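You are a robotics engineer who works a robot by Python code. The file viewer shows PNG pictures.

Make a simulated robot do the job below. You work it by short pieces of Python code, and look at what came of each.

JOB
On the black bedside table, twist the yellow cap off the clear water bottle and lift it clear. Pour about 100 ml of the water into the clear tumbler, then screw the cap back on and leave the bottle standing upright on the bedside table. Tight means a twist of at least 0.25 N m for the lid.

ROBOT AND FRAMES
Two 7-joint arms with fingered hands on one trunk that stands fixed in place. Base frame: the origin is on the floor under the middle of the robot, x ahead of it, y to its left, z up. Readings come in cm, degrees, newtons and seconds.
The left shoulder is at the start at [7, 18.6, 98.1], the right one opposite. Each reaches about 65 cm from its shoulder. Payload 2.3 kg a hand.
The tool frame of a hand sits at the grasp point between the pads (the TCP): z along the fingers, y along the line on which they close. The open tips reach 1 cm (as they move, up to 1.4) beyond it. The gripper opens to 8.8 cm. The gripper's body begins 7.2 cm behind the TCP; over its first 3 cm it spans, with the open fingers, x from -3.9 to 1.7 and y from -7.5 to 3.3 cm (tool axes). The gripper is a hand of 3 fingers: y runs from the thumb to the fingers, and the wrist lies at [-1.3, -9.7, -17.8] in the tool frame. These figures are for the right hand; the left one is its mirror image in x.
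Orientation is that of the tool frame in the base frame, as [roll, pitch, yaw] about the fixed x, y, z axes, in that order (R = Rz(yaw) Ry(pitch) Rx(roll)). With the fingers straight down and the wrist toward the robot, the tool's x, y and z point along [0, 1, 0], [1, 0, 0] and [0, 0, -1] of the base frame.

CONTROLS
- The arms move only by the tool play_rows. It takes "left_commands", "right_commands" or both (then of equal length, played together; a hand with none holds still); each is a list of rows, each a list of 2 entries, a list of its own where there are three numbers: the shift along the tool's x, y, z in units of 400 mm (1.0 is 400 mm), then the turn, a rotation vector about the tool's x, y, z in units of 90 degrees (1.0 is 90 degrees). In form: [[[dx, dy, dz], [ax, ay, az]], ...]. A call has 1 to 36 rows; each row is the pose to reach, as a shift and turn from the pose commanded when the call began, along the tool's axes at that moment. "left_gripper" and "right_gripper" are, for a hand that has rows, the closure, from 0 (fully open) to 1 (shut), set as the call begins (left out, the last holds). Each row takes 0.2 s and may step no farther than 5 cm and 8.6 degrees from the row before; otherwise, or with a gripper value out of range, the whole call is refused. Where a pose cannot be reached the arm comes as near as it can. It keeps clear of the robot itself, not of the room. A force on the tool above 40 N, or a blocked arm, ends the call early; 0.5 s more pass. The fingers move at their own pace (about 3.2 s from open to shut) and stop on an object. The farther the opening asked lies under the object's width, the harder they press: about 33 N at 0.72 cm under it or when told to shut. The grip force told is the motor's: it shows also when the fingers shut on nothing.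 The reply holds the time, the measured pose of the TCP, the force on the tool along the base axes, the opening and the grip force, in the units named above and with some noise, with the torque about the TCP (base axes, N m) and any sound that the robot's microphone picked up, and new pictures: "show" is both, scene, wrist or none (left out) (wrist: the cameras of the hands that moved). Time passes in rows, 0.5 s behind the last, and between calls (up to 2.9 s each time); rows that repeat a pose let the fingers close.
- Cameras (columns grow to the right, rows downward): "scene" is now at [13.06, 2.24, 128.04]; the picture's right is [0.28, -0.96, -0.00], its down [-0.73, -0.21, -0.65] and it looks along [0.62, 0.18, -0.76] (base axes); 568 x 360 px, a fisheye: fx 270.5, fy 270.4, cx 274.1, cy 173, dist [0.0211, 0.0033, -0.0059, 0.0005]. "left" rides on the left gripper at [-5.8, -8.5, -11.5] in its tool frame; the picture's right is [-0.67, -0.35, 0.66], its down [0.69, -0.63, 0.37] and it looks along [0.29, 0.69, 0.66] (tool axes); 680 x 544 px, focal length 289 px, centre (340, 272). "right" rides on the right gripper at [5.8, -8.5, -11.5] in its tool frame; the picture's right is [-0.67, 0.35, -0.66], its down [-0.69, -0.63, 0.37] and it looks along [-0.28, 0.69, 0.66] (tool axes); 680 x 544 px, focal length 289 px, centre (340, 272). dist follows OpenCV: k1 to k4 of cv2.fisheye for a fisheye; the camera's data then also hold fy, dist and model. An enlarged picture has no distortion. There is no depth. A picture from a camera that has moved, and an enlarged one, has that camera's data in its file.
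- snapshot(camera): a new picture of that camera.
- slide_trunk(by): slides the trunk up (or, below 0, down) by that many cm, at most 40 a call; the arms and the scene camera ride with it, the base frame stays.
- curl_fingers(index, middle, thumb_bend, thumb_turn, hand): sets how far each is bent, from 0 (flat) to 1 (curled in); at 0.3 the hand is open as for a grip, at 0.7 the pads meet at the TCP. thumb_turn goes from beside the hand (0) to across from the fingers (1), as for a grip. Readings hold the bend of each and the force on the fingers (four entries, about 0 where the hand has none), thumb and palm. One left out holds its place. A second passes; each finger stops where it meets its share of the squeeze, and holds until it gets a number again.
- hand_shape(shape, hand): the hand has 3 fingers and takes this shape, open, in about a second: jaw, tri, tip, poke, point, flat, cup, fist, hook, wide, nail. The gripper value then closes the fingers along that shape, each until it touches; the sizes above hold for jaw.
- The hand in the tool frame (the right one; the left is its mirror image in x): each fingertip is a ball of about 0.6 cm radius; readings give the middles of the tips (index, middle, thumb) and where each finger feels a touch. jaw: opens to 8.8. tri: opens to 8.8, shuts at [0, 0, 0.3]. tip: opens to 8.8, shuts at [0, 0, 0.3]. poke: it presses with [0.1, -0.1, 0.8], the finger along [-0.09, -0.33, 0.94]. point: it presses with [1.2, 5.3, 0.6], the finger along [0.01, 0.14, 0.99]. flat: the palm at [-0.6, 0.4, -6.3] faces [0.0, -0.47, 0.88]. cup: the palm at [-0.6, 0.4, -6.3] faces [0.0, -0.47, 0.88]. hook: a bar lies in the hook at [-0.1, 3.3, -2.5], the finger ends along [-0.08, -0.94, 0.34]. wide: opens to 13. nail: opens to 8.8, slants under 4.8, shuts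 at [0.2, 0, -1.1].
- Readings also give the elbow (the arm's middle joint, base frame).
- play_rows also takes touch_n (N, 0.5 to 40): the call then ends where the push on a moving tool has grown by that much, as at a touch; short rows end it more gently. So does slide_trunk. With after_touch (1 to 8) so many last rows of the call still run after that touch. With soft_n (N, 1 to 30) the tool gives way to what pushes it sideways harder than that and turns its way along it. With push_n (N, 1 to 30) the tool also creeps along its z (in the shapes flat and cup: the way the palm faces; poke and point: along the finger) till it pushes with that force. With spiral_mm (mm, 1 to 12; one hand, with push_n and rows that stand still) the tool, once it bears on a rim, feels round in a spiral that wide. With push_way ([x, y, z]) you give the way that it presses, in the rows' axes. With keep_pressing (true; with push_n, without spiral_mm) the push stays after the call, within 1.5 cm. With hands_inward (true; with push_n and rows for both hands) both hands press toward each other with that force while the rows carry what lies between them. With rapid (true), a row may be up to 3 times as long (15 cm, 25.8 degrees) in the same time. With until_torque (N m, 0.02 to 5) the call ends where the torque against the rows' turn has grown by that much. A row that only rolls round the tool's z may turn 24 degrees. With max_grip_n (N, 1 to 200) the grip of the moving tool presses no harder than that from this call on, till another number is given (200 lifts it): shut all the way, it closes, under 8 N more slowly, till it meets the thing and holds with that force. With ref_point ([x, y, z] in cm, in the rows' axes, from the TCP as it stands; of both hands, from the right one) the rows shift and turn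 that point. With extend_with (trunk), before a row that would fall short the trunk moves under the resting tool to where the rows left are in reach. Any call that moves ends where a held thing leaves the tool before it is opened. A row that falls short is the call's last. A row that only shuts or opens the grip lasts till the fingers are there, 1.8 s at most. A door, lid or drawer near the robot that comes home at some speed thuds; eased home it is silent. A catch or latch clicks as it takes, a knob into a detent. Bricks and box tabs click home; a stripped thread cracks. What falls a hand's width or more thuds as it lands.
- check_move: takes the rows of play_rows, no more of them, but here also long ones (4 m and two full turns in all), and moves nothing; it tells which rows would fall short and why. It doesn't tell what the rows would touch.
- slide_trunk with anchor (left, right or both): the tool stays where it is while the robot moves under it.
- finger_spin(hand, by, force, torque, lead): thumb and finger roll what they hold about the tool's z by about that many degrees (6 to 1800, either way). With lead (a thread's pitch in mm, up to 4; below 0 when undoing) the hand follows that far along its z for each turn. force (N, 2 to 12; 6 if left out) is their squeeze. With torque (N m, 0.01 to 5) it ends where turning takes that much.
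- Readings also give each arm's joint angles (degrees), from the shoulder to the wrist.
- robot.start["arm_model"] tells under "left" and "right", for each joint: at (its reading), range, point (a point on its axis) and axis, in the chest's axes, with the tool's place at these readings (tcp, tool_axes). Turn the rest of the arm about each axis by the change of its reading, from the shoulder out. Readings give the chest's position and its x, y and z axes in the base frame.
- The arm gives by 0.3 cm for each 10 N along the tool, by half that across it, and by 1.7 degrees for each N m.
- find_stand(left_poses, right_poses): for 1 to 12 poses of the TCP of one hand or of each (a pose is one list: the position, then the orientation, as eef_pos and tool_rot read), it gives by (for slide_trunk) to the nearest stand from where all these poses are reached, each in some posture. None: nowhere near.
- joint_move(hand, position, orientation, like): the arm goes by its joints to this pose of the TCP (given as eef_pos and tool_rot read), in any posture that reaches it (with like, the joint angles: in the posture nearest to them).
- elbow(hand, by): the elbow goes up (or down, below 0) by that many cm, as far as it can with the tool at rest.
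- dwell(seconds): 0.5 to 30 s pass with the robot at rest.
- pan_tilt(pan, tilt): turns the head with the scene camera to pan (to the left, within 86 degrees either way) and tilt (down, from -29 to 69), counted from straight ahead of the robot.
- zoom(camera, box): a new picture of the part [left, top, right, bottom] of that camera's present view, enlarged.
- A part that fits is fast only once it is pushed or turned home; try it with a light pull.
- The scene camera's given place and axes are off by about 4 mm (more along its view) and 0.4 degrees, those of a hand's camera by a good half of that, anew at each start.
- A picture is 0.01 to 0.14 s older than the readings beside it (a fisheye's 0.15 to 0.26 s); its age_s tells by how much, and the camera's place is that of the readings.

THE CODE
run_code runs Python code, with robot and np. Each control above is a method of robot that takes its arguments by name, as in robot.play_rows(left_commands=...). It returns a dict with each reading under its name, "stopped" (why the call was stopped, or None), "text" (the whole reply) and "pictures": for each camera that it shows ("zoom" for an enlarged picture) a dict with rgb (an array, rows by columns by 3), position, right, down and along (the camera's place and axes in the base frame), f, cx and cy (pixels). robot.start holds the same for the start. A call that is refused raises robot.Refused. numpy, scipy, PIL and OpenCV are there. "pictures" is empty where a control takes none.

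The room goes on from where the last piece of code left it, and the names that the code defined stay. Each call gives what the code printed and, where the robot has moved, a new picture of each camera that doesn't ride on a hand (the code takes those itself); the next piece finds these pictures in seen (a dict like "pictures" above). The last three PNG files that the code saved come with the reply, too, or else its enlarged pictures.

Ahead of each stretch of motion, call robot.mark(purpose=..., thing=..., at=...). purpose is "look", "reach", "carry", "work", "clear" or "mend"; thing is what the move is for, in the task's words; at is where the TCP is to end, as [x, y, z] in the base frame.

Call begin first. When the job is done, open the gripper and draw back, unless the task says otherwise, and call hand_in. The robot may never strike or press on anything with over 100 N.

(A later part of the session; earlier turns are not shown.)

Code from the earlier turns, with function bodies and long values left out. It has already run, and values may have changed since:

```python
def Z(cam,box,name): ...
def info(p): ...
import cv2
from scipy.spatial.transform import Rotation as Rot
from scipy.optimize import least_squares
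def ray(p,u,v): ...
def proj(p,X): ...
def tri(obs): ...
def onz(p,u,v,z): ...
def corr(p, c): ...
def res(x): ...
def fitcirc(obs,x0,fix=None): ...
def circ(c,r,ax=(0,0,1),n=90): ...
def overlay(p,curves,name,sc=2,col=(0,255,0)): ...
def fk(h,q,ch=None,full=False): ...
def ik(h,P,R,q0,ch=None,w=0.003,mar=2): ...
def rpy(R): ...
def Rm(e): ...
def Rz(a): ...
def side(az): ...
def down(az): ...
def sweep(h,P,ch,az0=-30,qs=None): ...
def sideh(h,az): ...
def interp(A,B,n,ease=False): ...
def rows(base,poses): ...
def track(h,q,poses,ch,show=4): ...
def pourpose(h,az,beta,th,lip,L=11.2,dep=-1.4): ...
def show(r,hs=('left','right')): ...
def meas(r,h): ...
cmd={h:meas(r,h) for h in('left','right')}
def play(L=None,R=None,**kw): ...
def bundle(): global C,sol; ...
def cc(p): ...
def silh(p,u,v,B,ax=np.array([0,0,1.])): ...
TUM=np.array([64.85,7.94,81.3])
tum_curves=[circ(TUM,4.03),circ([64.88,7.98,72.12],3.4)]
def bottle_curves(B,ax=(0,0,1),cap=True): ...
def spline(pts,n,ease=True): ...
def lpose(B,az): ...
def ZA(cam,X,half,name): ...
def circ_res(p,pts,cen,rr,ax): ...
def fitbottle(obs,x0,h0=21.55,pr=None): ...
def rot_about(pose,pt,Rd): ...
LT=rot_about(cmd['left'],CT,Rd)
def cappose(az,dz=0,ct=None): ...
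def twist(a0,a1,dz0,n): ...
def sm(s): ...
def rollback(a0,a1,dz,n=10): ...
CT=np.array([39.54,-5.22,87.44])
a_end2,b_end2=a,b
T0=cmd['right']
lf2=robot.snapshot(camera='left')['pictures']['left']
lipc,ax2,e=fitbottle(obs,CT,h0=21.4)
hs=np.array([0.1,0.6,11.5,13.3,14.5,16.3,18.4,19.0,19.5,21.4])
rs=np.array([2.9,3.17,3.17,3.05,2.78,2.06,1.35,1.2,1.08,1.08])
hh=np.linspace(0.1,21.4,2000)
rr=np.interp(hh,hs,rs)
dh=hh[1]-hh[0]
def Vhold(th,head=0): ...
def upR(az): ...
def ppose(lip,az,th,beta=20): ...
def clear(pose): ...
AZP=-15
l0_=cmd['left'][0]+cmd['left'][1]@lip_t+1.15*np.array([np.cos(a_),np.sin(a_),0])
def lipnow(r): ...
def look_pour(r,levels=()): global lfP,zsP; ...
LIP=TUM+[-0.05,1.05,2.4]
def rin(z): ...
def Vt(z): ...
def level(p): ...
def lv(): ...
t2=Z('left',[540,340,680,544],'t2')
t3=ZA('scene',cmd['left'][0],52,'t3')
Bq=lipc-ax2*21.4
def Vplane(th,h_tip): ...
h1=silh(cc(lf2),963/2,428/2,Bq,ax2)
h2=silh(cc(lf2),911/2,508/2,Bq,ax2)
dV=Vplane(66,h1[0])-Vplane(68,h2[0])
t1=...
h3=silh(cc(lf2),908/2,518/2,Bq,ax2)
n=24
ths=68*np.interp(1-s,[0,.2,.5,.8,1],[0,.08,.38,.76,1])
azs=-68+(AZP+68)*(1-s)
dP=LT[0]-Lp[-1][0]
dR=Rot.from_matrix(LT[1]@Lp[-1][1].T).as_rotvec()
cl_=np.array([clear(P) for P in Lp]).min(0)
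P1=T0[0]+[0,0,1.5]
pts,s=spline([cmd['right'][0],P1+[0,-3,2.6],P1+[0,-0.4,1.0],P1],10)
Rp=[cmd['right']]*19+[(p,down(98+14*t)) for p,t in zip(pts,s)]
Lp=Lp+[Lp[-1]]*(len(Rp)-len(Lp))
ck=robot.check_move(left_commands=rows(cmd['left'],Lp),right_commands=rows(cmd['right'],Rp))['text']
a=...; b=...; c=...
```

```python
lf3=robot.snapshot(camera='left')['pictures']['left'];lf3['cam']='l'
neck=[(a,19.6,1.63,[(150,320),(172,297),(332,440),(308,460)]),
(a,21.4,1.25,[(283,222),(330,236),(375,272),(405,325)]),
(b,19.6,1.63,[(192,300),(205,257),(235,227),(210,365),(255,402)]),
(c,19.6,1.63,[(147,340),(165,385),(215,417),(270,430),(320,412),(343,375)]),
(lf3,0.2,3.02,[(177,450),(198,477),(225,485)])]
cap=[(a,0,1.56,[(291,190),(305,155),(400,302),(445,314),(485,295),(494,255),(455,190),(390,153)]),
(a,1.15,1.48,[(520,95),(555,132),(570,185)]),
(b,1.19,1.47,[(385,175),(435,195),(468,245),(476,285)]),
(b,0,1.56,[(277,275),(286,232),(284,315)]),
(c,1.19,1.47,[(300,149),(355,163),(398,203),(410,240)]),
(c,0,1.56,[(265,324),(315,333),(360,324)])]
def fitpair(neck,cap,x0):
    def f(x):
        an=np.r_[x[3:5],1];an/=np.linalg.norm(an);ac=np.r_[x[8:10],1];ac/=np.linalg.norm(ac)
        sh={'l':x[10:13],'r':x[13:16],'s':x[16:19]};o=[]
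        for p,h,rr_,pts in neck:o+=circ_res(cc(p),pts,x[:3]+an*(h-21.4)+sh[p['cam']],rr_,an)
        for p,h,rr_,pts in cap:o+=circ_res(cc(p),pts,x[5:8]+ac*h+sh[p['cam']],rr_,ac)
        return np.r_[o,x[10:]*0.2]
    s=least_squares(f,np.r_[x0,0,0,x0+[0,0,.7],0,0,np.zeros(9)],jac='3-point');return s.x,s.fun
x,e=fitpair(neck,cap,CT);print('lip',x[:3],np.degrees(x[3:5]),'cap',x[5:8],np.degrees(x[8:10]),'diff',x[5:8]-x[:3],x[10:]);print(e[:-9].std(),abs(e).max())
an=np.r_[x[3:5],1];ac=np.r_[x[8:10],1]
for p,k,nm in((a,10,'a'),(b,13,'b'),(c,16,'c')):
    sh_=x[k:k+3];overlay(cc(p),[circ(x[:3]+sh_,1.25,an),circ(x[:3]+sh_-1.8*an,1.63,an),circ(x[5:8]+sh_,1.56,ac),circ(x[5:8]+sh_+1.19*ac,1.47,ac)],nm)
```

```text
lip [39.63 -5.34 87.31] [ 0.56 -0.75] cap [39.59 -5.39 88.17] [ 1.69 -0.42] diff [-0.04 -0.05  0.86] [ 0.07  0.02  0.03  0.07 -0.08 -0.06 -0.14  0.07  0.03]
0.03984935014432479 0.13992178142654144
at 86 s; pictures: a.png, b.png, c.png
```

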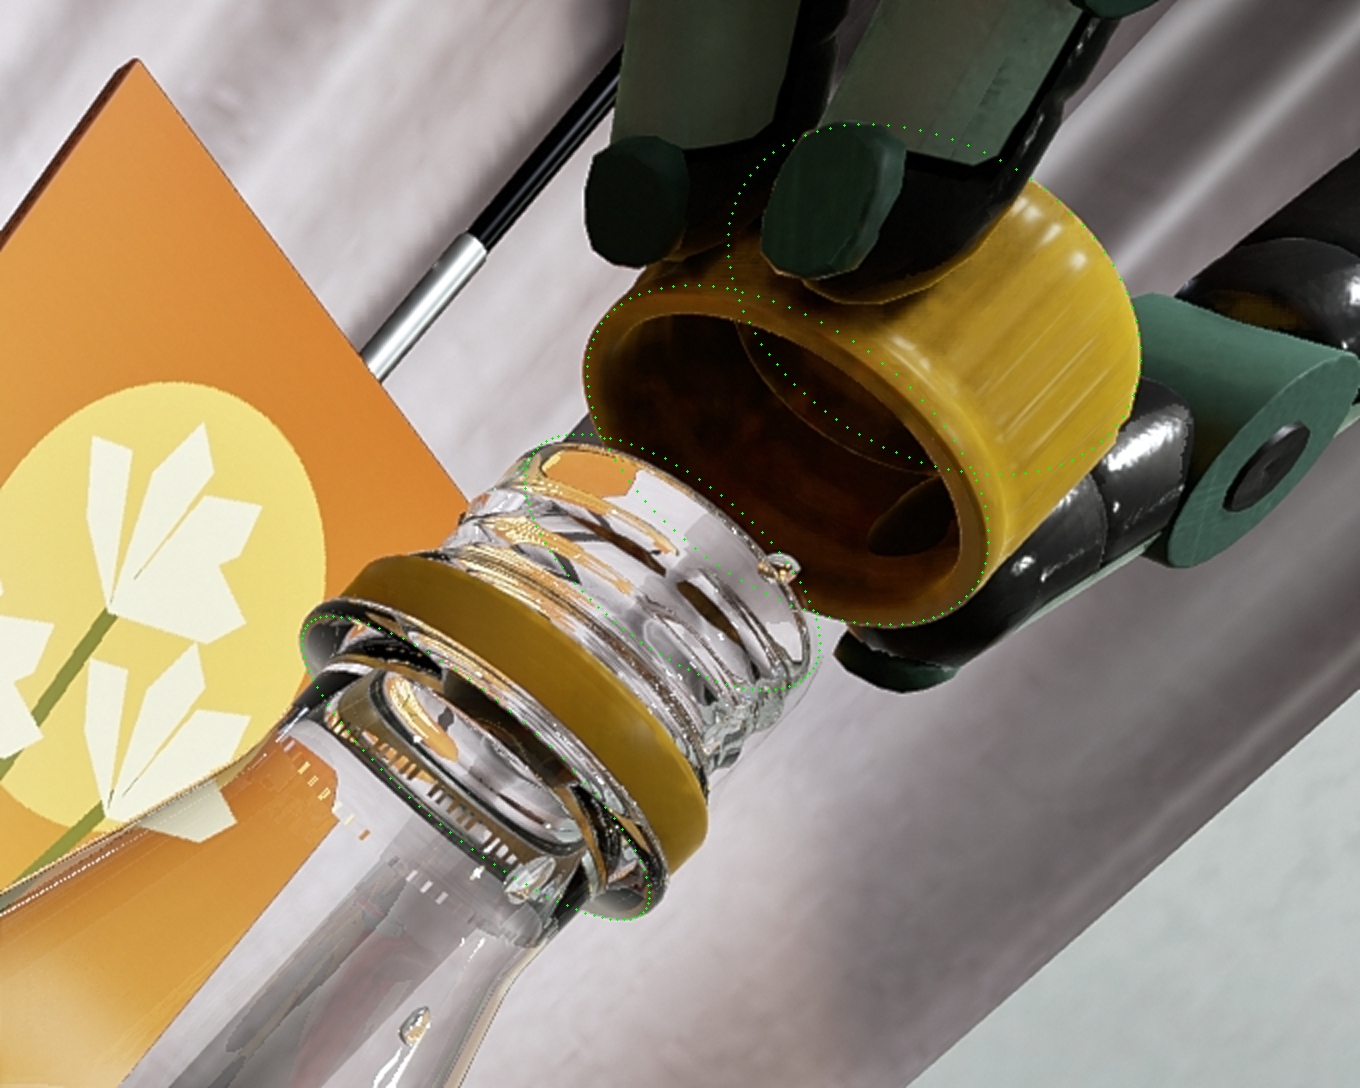

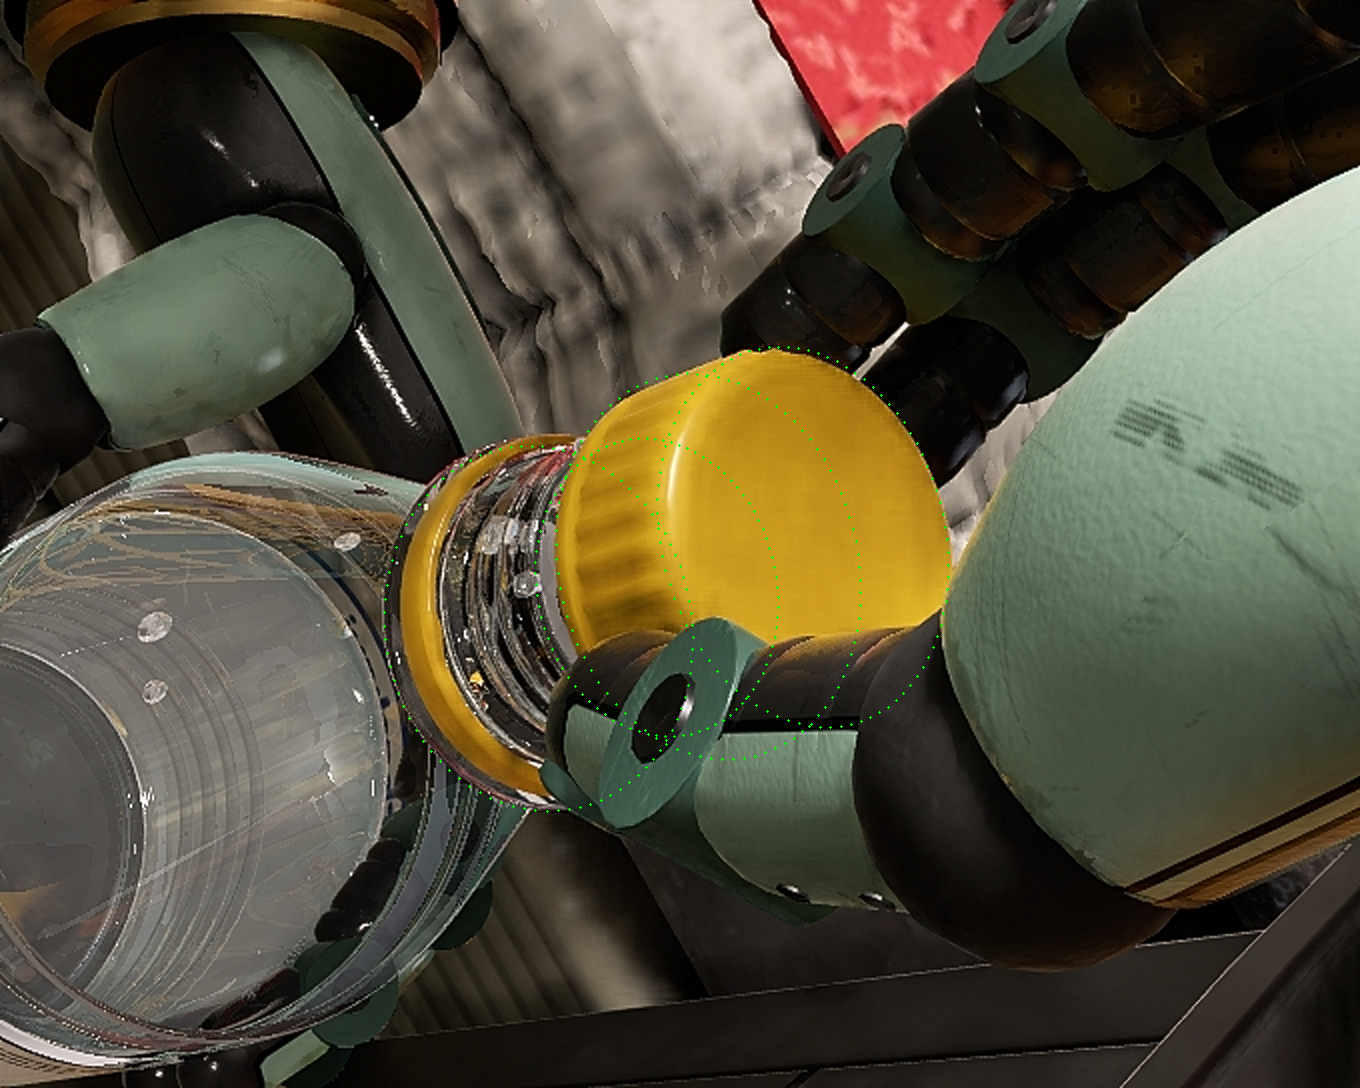

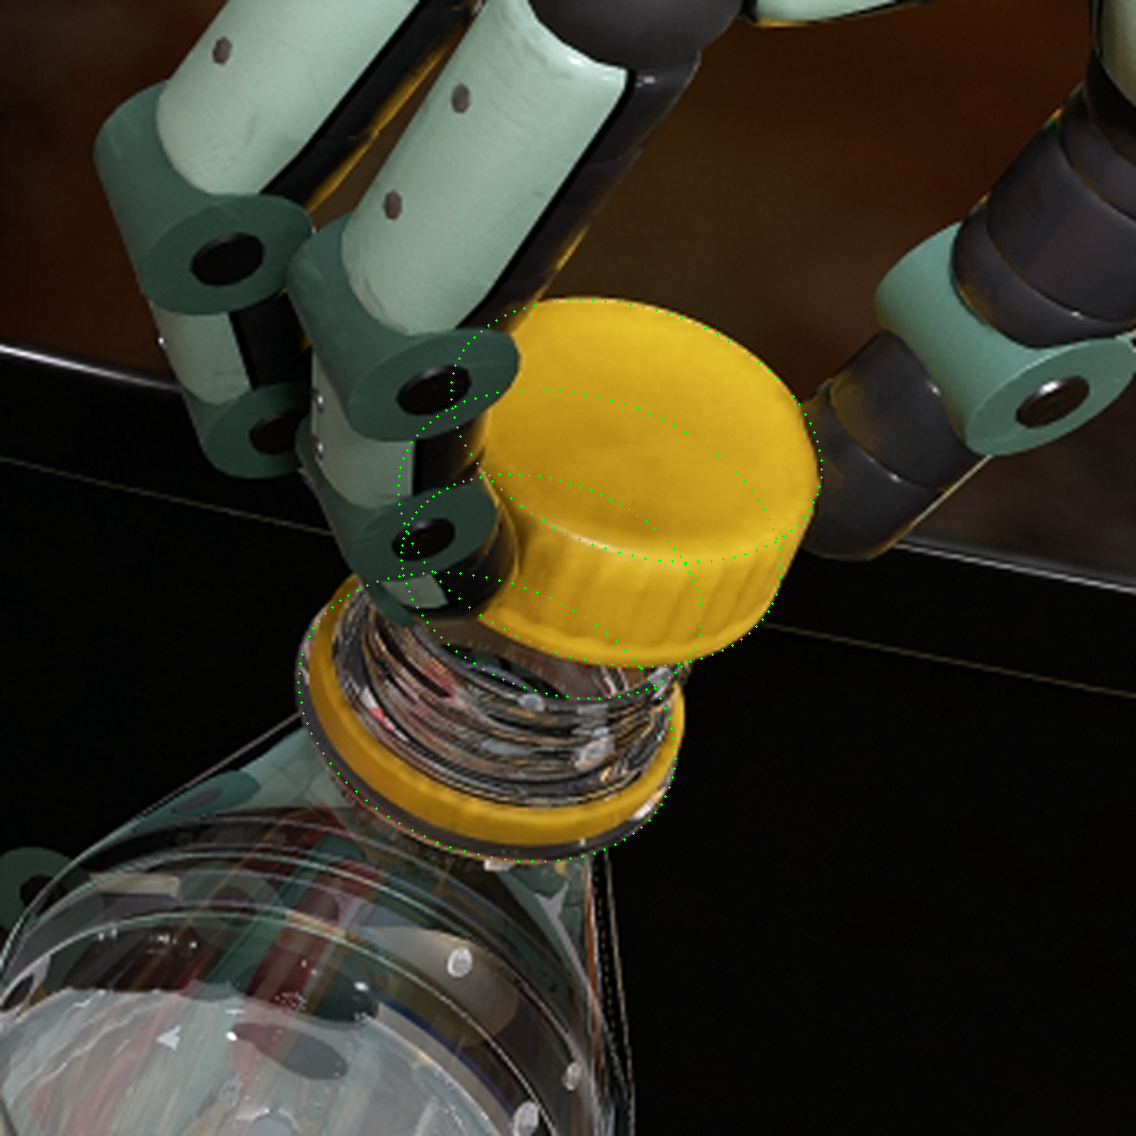

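```python
off=np.array([0.03,0.04,0])
robot.mark(purpose='carry',thing='yellow cap',at=(T0[0]+off).round(1).tolist())
Rp=[(T0[0]+off+[0,0,d],T0[1]) for d in (1.3,1.05,0.8,0.6,0.4,0.22,0.08,-0.02,-0.1)]
r=play(R=Rp,touch_n=5);show(r)
a=ZA('left',CT,100,'a');b=ZA('right',CT,80,'b')
```

```text
stopped: stopped in row 8 (right hand): the force on the tool changed by as much as was asked; the commanded pose now lies on the row's line, as far along as the tool got t 88.1
left {'eef_pos': [40.07, -6.78, 76.06], 'tool_rot': [151.5, 87.6, 83.4], 'wrist_force': [-0.2, -0.5, -6.4], 'moment': [-0.1, -0.07, 0.01], 'opening': 4.24, 'gripper_force': 28.4, 'shape': 'jaw', 'bend': [0.49, 0.49, 0.55, 1.0], 'finger forces': [25.0, 9.7, 0.0, 0.0, 32.7, 0.0], 'fingertips': [[-0.52, 2.9, 0.3], [0.98, 2.9, 0.41], [-0.09, -2.94, 0.26]], 'touch': [[-0.56, 3.23, -1.28], [0.9, 2.6, 0.22], [-0.07, -2.82, -0.87]], 'joint angles': [64.8, 27.7, 82.7, 127.3, -28.8, 70.3, -1.4], 'elbow': [26.22, 27.2, 76.96]}
right {'eef_pos': [39.35, -5.36, 87.88], 'tool_rot': [179.7, 0.0, -158.1], 'wrist_force': [-0.3, -0.2, 1.6], 'moment': [0.02, -0.01, 0.0], 'opening': 2.14, 'gripper_force': 17.8, 'shape': 'jaw', 'bend': [0.62, 0.61, 0.58, 1.0], 'finger forces': [10.6, 7.8, 0.0, 0.0, 17.4, 0.0], 'fingertips': [[0.4, 1.49, 0.32], [-0.99, 1.56, 0.31], [0.01, -1.95, 0.28]], 'touch': [[0.27, 1.19, 0.31], [-0.76, 1.33, 0.31], [0.02, -1.69, 0.23]], 'joint angles': [119.9, 17.6, 86.6, 50.4, -34.5, -99.5, -65.9], 'elbow': [26.54, -23.24, 97.02]}
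{"right joints allow a turn about the tool's z of": [180.0, -10.0], 'trunk travel left (down, up)': [-41.9, 42.1], 'chest position': [0.53, 0.0, 86.07], 'head pan, tilt': [16.3, 49.4], 'stopped in row 8 (right hand)': "the force on the tool changed by as much as was asked; the commanded pose now lies on the row's line, as far along as the tool got"}
at 88 s; pictures: scene, a.png, b.png
```

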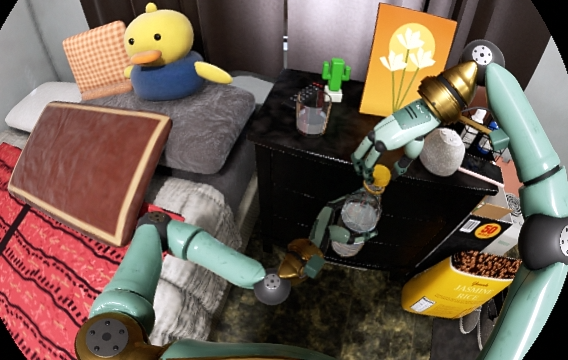

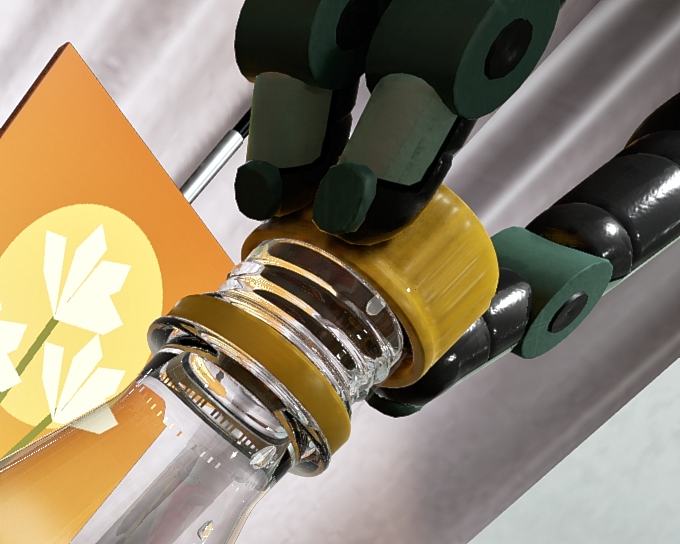

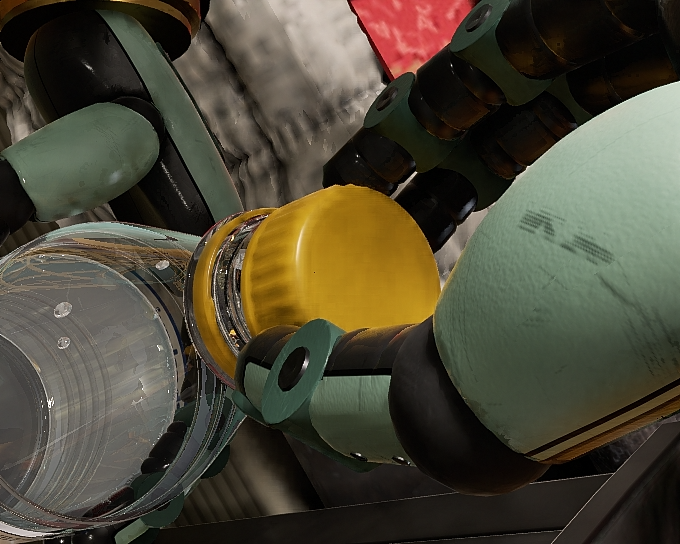

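```python
a=ZA('left',CT,65,'a');b=ZA('right',CT,55,'b');c=ZA('scene',CT,24,'c')
lf4=robot.snapshot(camera='left')['pictures']['left'];lf4['cam']='l'
for p in (a,b,c): info(p)
def ringshift(p0,p1,box):
    x0,y0,x1,y1=box
    A=cv2.resize(p0['rgb'][y0:y1,x0:x1],None,fx=4,fy=4,interpolation=cv2.INTER_CUBIC);B=cv2.resize(p1['rgb'][y0-15:y1+15,x0-15:x1+15],None,fx=4,fy=4,interpolation=cv2.INTER_CUBIC)
    m=cv2.matchTemplate(B,A,cv2.TM_CCOEFF_NORMED);_,v,_,l=cv2.minMaxLoc(m);return np.array(l)/4-15,round(v,2)
print('ring',ringshift(lf3,lf4,(452,140,515,195)),'barcode',ringshift(lf3,lf4,(268,402,325,428)),'foot',ringshift(lf3,lf4,(185,455,260,492)))
```

```text
{'position': [27.82, 0.35, 82.11], 'right': [-0.0805, -0.7665, 0.6373], 'down': [-0.4466, -0.5438, -0.7104], 'along': [0.8911, -0.3418, -0.2986], 'f': 1208.9, 'cx': -417.4, 'cy': 924.8, 'age_s': 0.026, 'cam': 'l'} (544, 680, 3)
{'position': [37.26, -15.36, 99.43], 'right': [0.4936, 0.5703, 0.6565], 'down': [0.8697, -0.3275, -0.3693], 'along': [0.0043, 0.7533, -0.6577], 'f': 1428.6, 'cx': 424.1, 'cy': -19.8, 'age_s': 0.047, 'cam': 'r'} (544, 680, 3)
{'position': [13.2, 2.18, 116.02], 'right': [0.2808, -0.9598, -0.0018], 'down': [-0.7327, -0.2131, -0.6463], 'along': [0.6199, 0.1828, -0.7631], 'f': 2118.9, 'cx': -578.7, 'cy': 258.4, 'age_s': 0.212, 'cam': 's'} (568, 568, 3)
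ring (array([0.  , 1.25]), 0.95) barcode (array([-1.  ,  0.25]), 0.99) foot (array([-0.75, -0.5 ]), 0.99)
at 88 s; pictures: a.png, b.png, c.png
```

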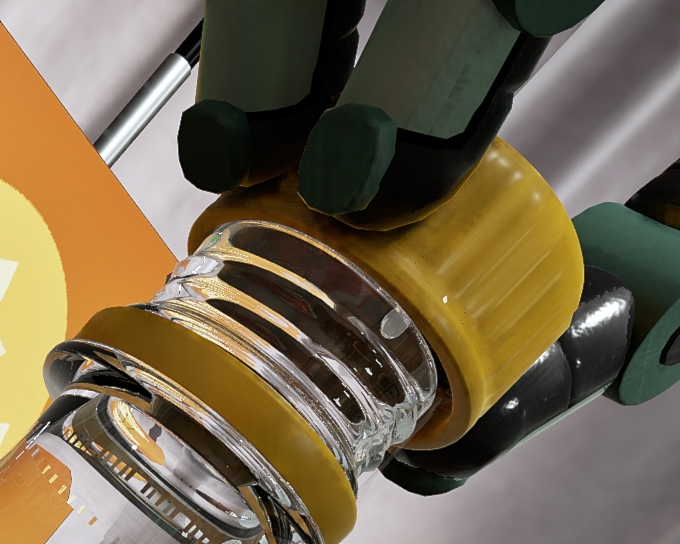

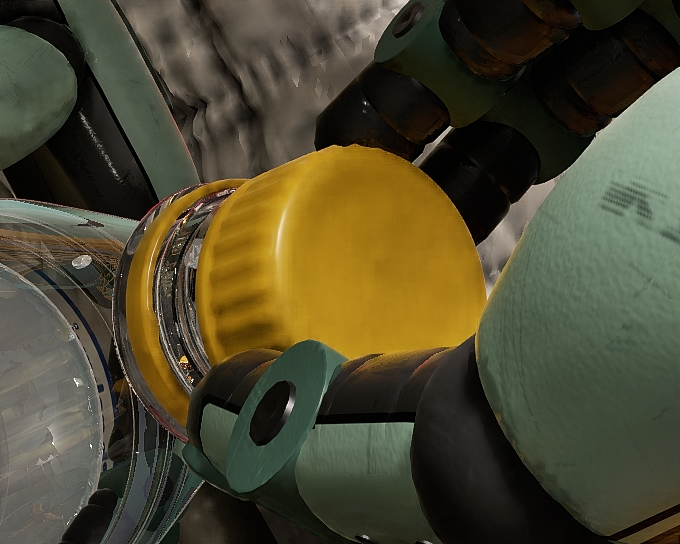

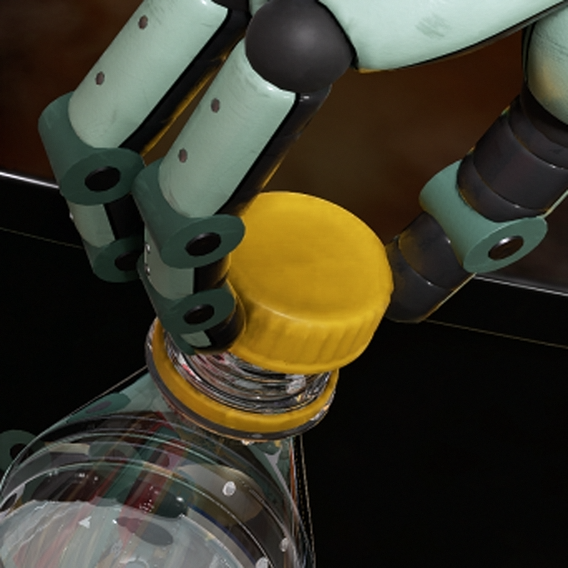

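```python
neck=[(a,19.6,1.63,[(44,375),(65,341)]),
(a,21.4,1.22,[(218,230),(252,220),(310,237),(370,285),(420,345),(437,390)]),
(a,20.17,1.52,[(108,307),(170,317),(250,365),(320,440),(357,505)]),
(b,19.6,1.63,[(112,315),(122,255),(160,203),(200,184),(135,390),(180,438)]),
(c,19.6,1.63,[(145,350),(160,392),(205,425),(260,441),(315,424),(338,385)]),
(lf4,0.2,3.02,[(176.3,449.5),(197.3,476.5),(224.3,484.5)])]
cap=[(a,0,1.56,[(188,245),(196,218),(430,450),(462,435),(478,395),(455,320)]),
(a,1.15,1.48,[(500,138),(550,188),(580,245),(584,275)]),
(b,1.19,1.47,[(355,144),(420,168),(468,228),(486,290)]),
(b,0,1.56,[(196,290),(208,232),(208,360)]),
(c,1.19,1.47,[(285,191),(340,205),(380,243),(391,280)]),
(c,0,1.56,[(250,365),(300,374),(345,365)])]
x,e=fitpair(neck,cap,CT);print('lip',x[:3],np.degrees(x[3:5]),'cap',x[5:8],np.degrees(x[8:10]),'diff',x[5:8]-x[:3],x[10:]);print(e[:-9].std(),e)
an=np.r_[x[3:5],1];ac=np.r_[x[8:10],1]
for p,k,nm in((a,10,'a'),):
    sh_=x[k:k+3];overlay(cc(p),[circ(x[:3]+sh_,1.22,an),circ(x[:3]+sh_-1.8*an,1.63,an),circ(x[5:8]+sh_,1.56,ac),circ(x[5:8]+sh_,1.35,ac),circ(x[5:8]+sh_+1.19*ac,1.47,ac)],nm)
# same fit on the earlier picture pair, with the cap still on its neck, as a zero check
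neck0=[(a_end2,19.6,1.63,[(164,333),(185,311),(343,458),(320,474)]),(a_end2,20.17,1.52,[(212,289),(260,302),(315,345),(355,395),(367,425)]),
(b_end2,19.6,1.63,[(165,310),(175,262),(205,226),(185,368)]),(lf2,0.2,3.02,[(177,448),(198,475),(225,483)])]
cap0=[(a_end2,0,1.56,[(223,275),(232,259),(385,409),(403,398),(405,370)]),(a_end2,1.15,1.48,[(425,220),(458,255),(476,300)]),
(b_end2,1.19,1.47,[(315,186),(360,203),(392,245),(405,290)]),(b_end2,0,1.56,[(207,290),(215,248),(216,335)])]
x0_,e=fitpair(neck0,cap0,CT);print('on neck: lip',x0_[:3],np.degrees(x0_[3:5]),np.degrees(x0_[8:10]),'diff',x0_[5:8]-x0_[:3],e[:-9].std())
```

```text
lip [38.51 -4.99 87.61] [-5.86  2.59] cap [38.94 -5.29 87.15] [1.41 8.14] diff [ 0.42 -0.3  -0.46] [-0.85  0.69 -0.89  0.74 -0.78  0.49  0.14  0.05  0.34]
0.08106485878800143 [ 0.    0.   -0.21  0.02  0.25  0.27  0.08 -0.17  0.12  0.07  0.02  0.06  0.11 -0.03  0.02  0.05  0.04 -0.06 -0.04 -0.03 -0.03  0.03 -0.02  0.01
  0.05 -0.01 -0.01 -0.05  0.15 -0.03 -0.03  0.06  0.01 -0.14  0.02  0.05  0.07  0.04 -0.05 -0.05 -0.06 -0.02 -0.03 -0.01 -0.02 -0.04 -0.02  0.02
 -0.08  0.01 -0.01 -0.02 -0.17  0.14 -0.18  0.15 -0.16  0.1   0.03  0.01  0.07]
on neck: lip [39.42 -5.53 87.27] [-0.97 -0.85] [ 1.06 -0.25] diff [ 0.01  0.01 -0.71] 0.02136823801275176
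at 88 s; pictures: a.png
```

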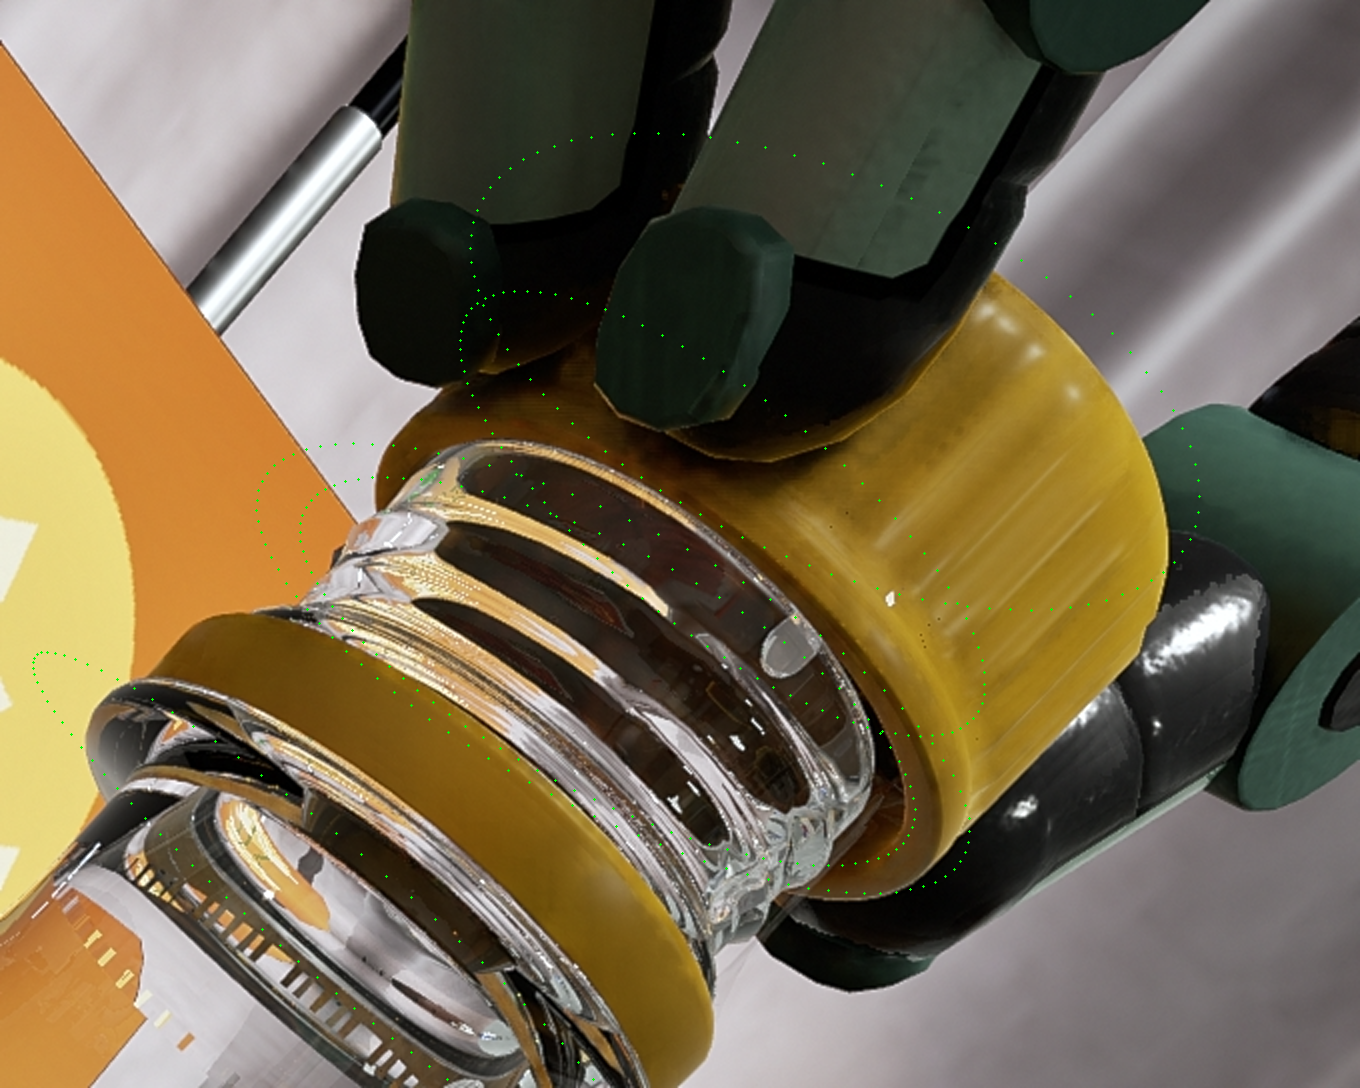

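```python
def fitpair(neck,cap,l0,c0):
    def f(x):
        an=np.r_[x[3:5],1];an/=np.linalg.norm(an);ac=np.r_[x[8:10],1];ac/=np.linalg.norm(ac)
        sh={'l':x[10:13],'r':x[13:16],'s':x[16:19]};o=[]
        for p,h,rr_,pts in neck:o+=circ_res(cc(p),pts,x[:3]+an*(h-21.4)+sh[p['cam']],rr_,an)
        for p,h,rr_,pts in cap:o+=circ_res(cc(p),pts,x[5:8]+ac*h+sh[p['cam']],rr_,ac)
        return np.r_[o,x[10:]*0.2]
    X0=np.r_[l0,0,0,c0,0,0,np.zeros(9)]
    s=least_squares(lambda d:np.r_[f(X0+d),d*0.8,d[[3,4,8,9]]*10],np.zeros(19),x_scale=0.1)
    s=least_squares(lambda d:f(X0+d),s.x,x_scale=0.1);return X0+s.x,s.fun
x,e=fitpair(neck,cap,np.array([39.5,-5.2,87.15]),np.array([39.62,-5.36,87.1]));print('lip',x[:3],np.degrees(x[3:5]),'cap',x[5:8],np.degrees(x[8:10]),'diff',x[5:8]-x[:3],x[10:]);print(e[:-9].std(),e)
an=np.r_[x[3:5],1];ac=np.r_[x[8:10],1]
sh_=x[10:13];overlay(cc(a),[circ(x[:3]+sh_,1.22,an),circ(x[:3]+sh_-1.8*an,1.63,an),circ(x[5:8]+sh_,1.56,ac),circ(x[5:8]+sh_,1.35,ac),circ(x[5:8]+sh_+1.19*ac,1.47,ac)],'a')
```

```text
lip [39.48 -5.26 87.15] [ 0.21 -0.79] cap [39.55 -5.42 87.1 ] [ 2.15 -1.26] diff [ 0.07 -0.15 -0.05] [ 0.08 -0.09 -0.02  0.09 -0.01 -0.06 -0.17  0.1   0.08]
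0.03487917939711414 [ 0.02 -0.09 -0.03  0.05  0.06  0.09  0.08 -0.01 -0.02 -0.03 -0.04 -0.01 -0.05 -0.01 -0.   -0.01 -0.03  0.01  0.02 -0.01 -0.02  0.02 -0.01  0.01
 -0.07  0.   -0.01  0.01 -0.01 -0.02 -0.04 -0.01 -0.01 -0.05 -0.   -0.   -0.01 -0.01  0.01  0.04  0.01 -0.03 -0.    0.02 -0.03 -0.04 -0.06  0.02
  0.04 -0.08 -0.02  0.01  0.02 -0.02 -0.    0.02 -0.   -0.01 -0.03  0.02  0.02]
at 88 s; pictures: a.png
```

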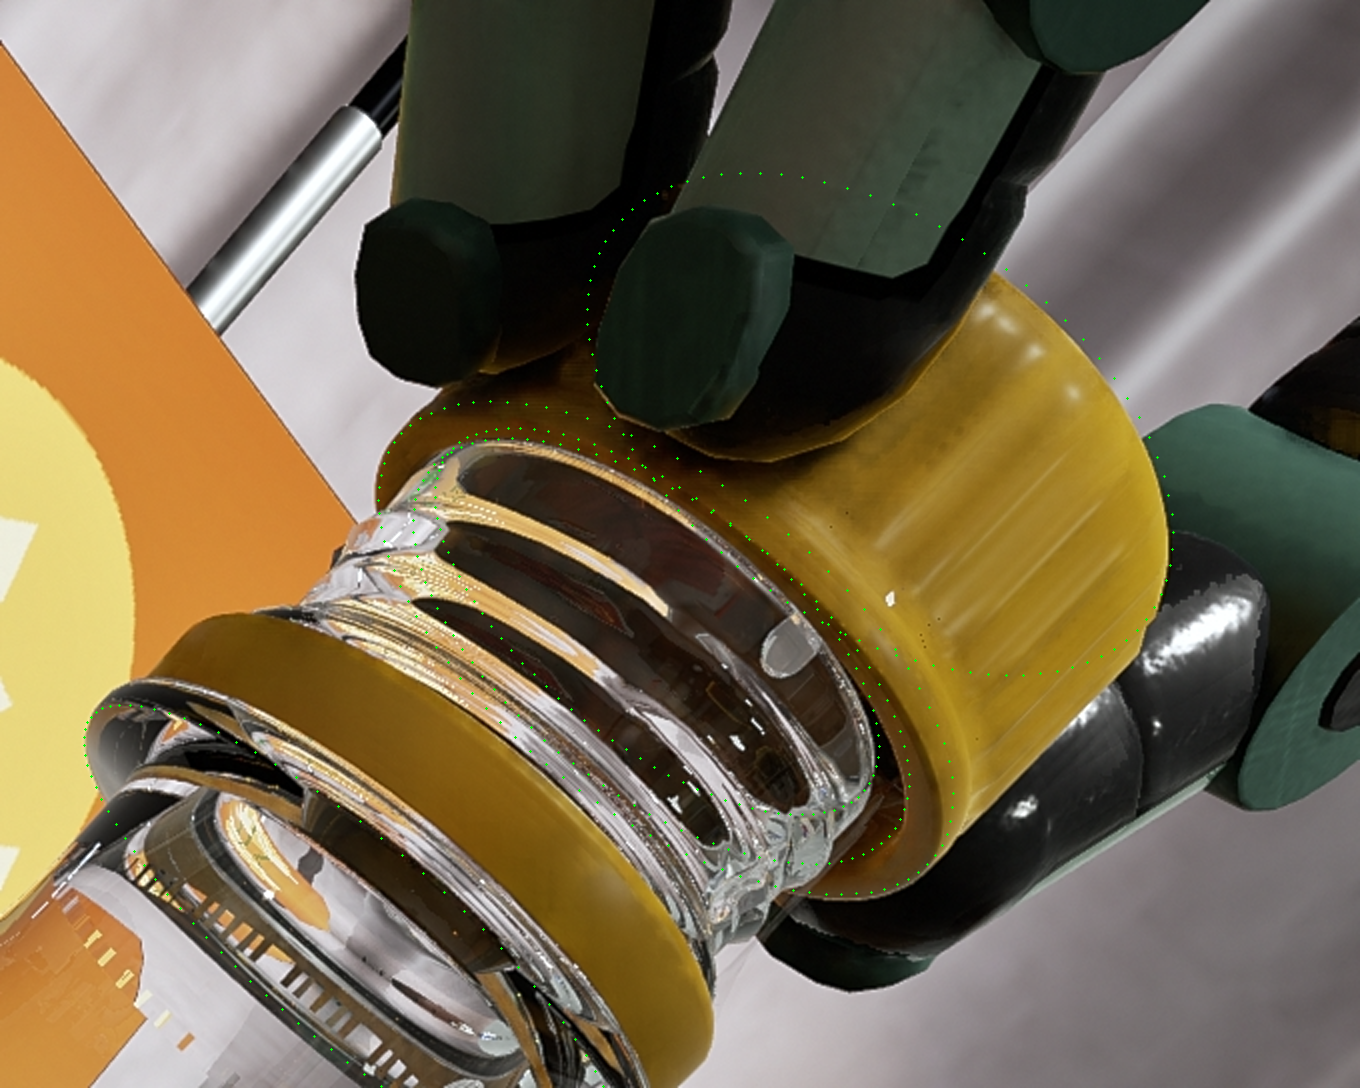

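```python
cmd['right']=(np.r_[(T0[0]+off)[:2],87.83],T0[1])
P0=cmd['right'][0];d=np.array([-0.05,0.16,0])
robot.mark(purpose='carry',thing='yellow cap',at=(T0[0]+off+d).round(1).tolist())
r=play(R=[(P0+d*0.4+[0,0,0.08],T0[1]),(P0+d+[0,0,0.08],T0[1]),(P0+d+[0,0,-0.02],T0[1]),(P0+d+[0,0,-0.12],T0[1])]);show(r)
a=ZA('left',CT,65,'a');b=ZA('right',CT,55,'b');c=ZA('scene',CT,24,'c')
```

```text
right err [-0.07 -0.08  0.06] [ 0.32  0.02 -0.1 ]
stopped: None t 89.3
left {'eef_pos': [40.09, -6.82, 76.03], 'tool_rot': [154.2, 87.7, 86.1], 'wrist_force': [0.7, 0.3, -7.5], 'moment': [-0.15, 0.01, 0.01], 'opening': 4.25, 'gripper_force': 28.4, 'shape': 'jaw', 'bend': [0.49, 0.49, 0.55, 1.0], 'finger forces': [25.0, 10.9, 0.1, 0.0, 33.1, 0.1], 'fingertips': [[-0.52, 2.9, 0.3], [0.98, 2.9, 0.41], [0.03, -2.88, 0.24]], 'touch': [[-0.62, 3.21, -1.29], [0.89, 2.59, 0.22], [-0.08, -2.91, -0.86]], 'joint angles': [64.8, 27.6, 82.7, 127.2, -28.8, 70.3, -1.3], 'elbow': [26.22, 27.2, 76.96]}
right {'eef_pos': [39.23, -5.14, 87.77], 'tool_rot': [179.7, 0.1, -158.1], 'wrist_force': [0.5, -0.8, 2.8], 'moment': [-0.02, -0.04, -0.01], 'opening': 2.14, 'gripper_force': 17.9, 'shape': 'jaw', 'bend': [0.62, 0.61, 0.58, 1.0], 'finger forces': [10.8, 6.6, 0.0, 0.0, 16.8, 0.0], 'fingertips': [[0.49, 1.5, 0.25], [-0.88, 1.81, 0.28], [0.01, -1.95, 0.28]], 'touch': [[0.43, 1.3, 0.32], [-0.72, 1.26, 0.31], [0.07, -1.74, 0.2]], 'joint angles': [119.8, 17.7, 86.5, 51.3, -34.5, -98.8, -65.6], 'elbow': [26.47, -23.37, 97.25]}
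{"right joints allow a turn about the tool's z of": [180.0, -10.0], 'trunk travel left (down, up)': [-41.9, 42.1], 'chest position': [0.54, -0.01, 86.07], 'head pan, tilt': [16.3, 49.4]}
at 89 s; pictures: scene, a.png, b.png, c.png
```

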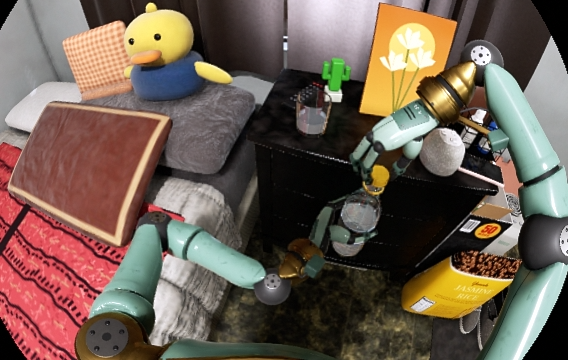

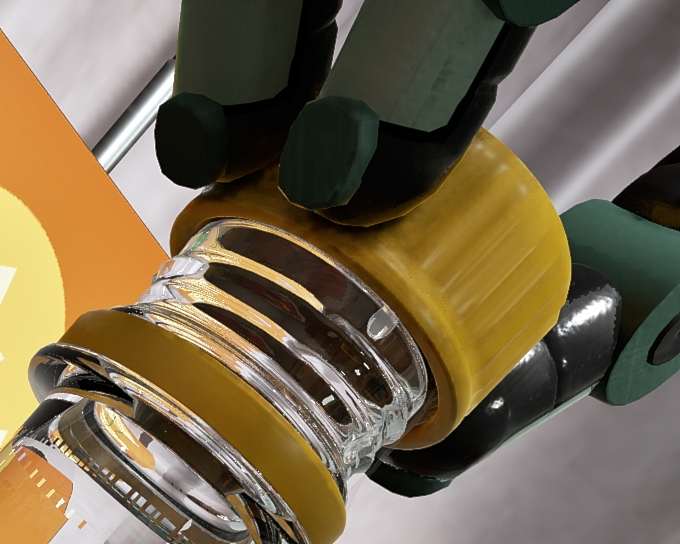

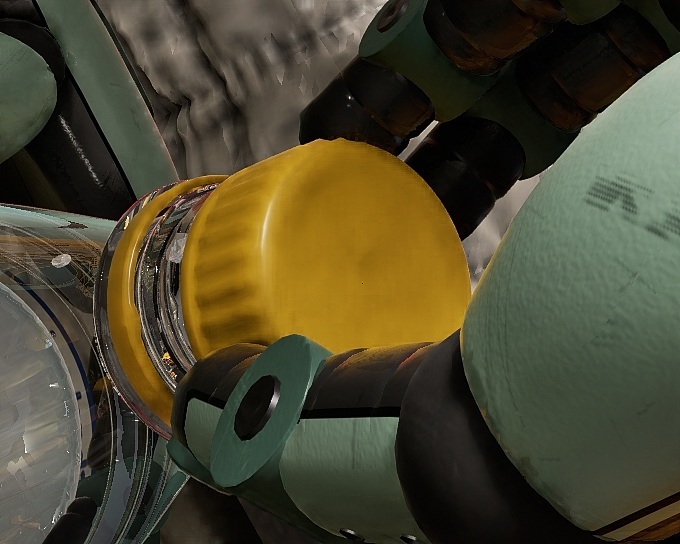

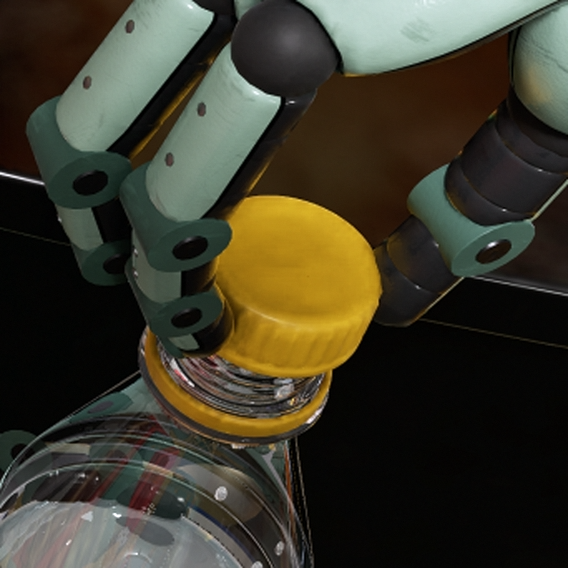

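```python
P0=cmd['right'][0]
robot.mark(purpose='mend',thing='yellow cap',at=[round(P0[0],1),round(P0[1],1),88.1])
r=play(R=[(P0+[0,0,0.2],T0[1]),(P0+[0,0,0.42],T0[1])]);show(r)
a=ZA('left',CT,70,'a');b=ZA('right',CT,55,'b');c=ZA('scene',CT,24,'c')
lf4=robot.snapshot(camera='left')['pictures']['left'];lf4['cam']='l'
print('ring',ringshift(lf3,lf4,(452,140,515,195)),'barcode',ringshift(lf3,lf4,(268,402,325,428)),'foot',ringshift(lf3,lf4,(185,455,260,492)))
for p,nm in((a,'a'),(b,'b'),(c,'c')):
    q=dict(p);q['rgb']=(255*(p['rgb']/255.)**0.65).astype(np.uint8);overlay(q,[],nm)
```

```text
right err [-0.06 -0.11 -0.04] [ 0.28  0.11 -0.1 ]
stopped: None t 90.1
left {'eef_pos': [40.11, -6.82, 76.11], 'tool_rot': [153.6, 87.7, 85.4], 'wrist_force': [0.1, 0.4, -3.6], 'moment': [-0.11, -0.01, -0.02], 'opening': 4.25, 'gripper_force': 28.1, 'shape': 'jaw', 'bend': [0.49, 0.49, 0.55, 1.0], 'finger forces': [24.9, 10.3, 0.1, 0.1, 33.1, 0.0], 'fingertips': [[-0.52, 2.9, 0.3], [0.98, 2.9, 0.41], [0.03, -2.88, 0.24]], 'touch': [[-0.6, 3.21, -1.16], [0.89, 2.66, 0.19], [-0.01, -2.89, -0.95]], 'joint angles': [64.9, 27.6, 82.8, 127.3, -28.7, 70.4, -1.5], 'elbow': [26.22, 27.2, 76.96]}
right {'eef_pos': [39.24, -5.17, 88.09], 'tool_rot': [179.7, 0.0, -158.1], 'wrist_force': [0.0, 0.0, -0.2], 'moment': [0.02, -0.02, 0.0], 'opening': 2.04, 'gripper_force': 18.0, 'shape': 'jaw', 'bend': [0.62, 0.6, 0.6, 1.0], 'finger forces': [10.2, 6.2, 0.0, 0.0, 16.4, 0.0], 'fingertips': [[0.61, 1.43, 0.24], [-1.0, 1.71, 0.39], [-0.07, -1.98, 0.23]], 'touch': [[0.42, 1.22, 0.31], [-0.85, 1.43, 0.27], [-0.12, -1.68, 0.19]], 'joint angles': [120.1, 17.2, 86.5, 49.9, -34.3, -99.7, -65.8], 'elbow': [26.61, -23.3, 97.13]}
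{"right joints allow a turn about the tool's z of": [180.0, -10.0], 'trunk travel left (down, up)': [-41.9, 42.1], 'chest position': [0.53, 0.0, 86.07], 'head pan, tilt': [16.3, 49.4]}
ring (array([1.  , 2.25]), 0.89) barcode (array([-2.,  0.]), 0.98) foot (array([-1.  , -2.75]), 0.99)
at 90 s; pictures: scene, a.png, b.png, c.png
```

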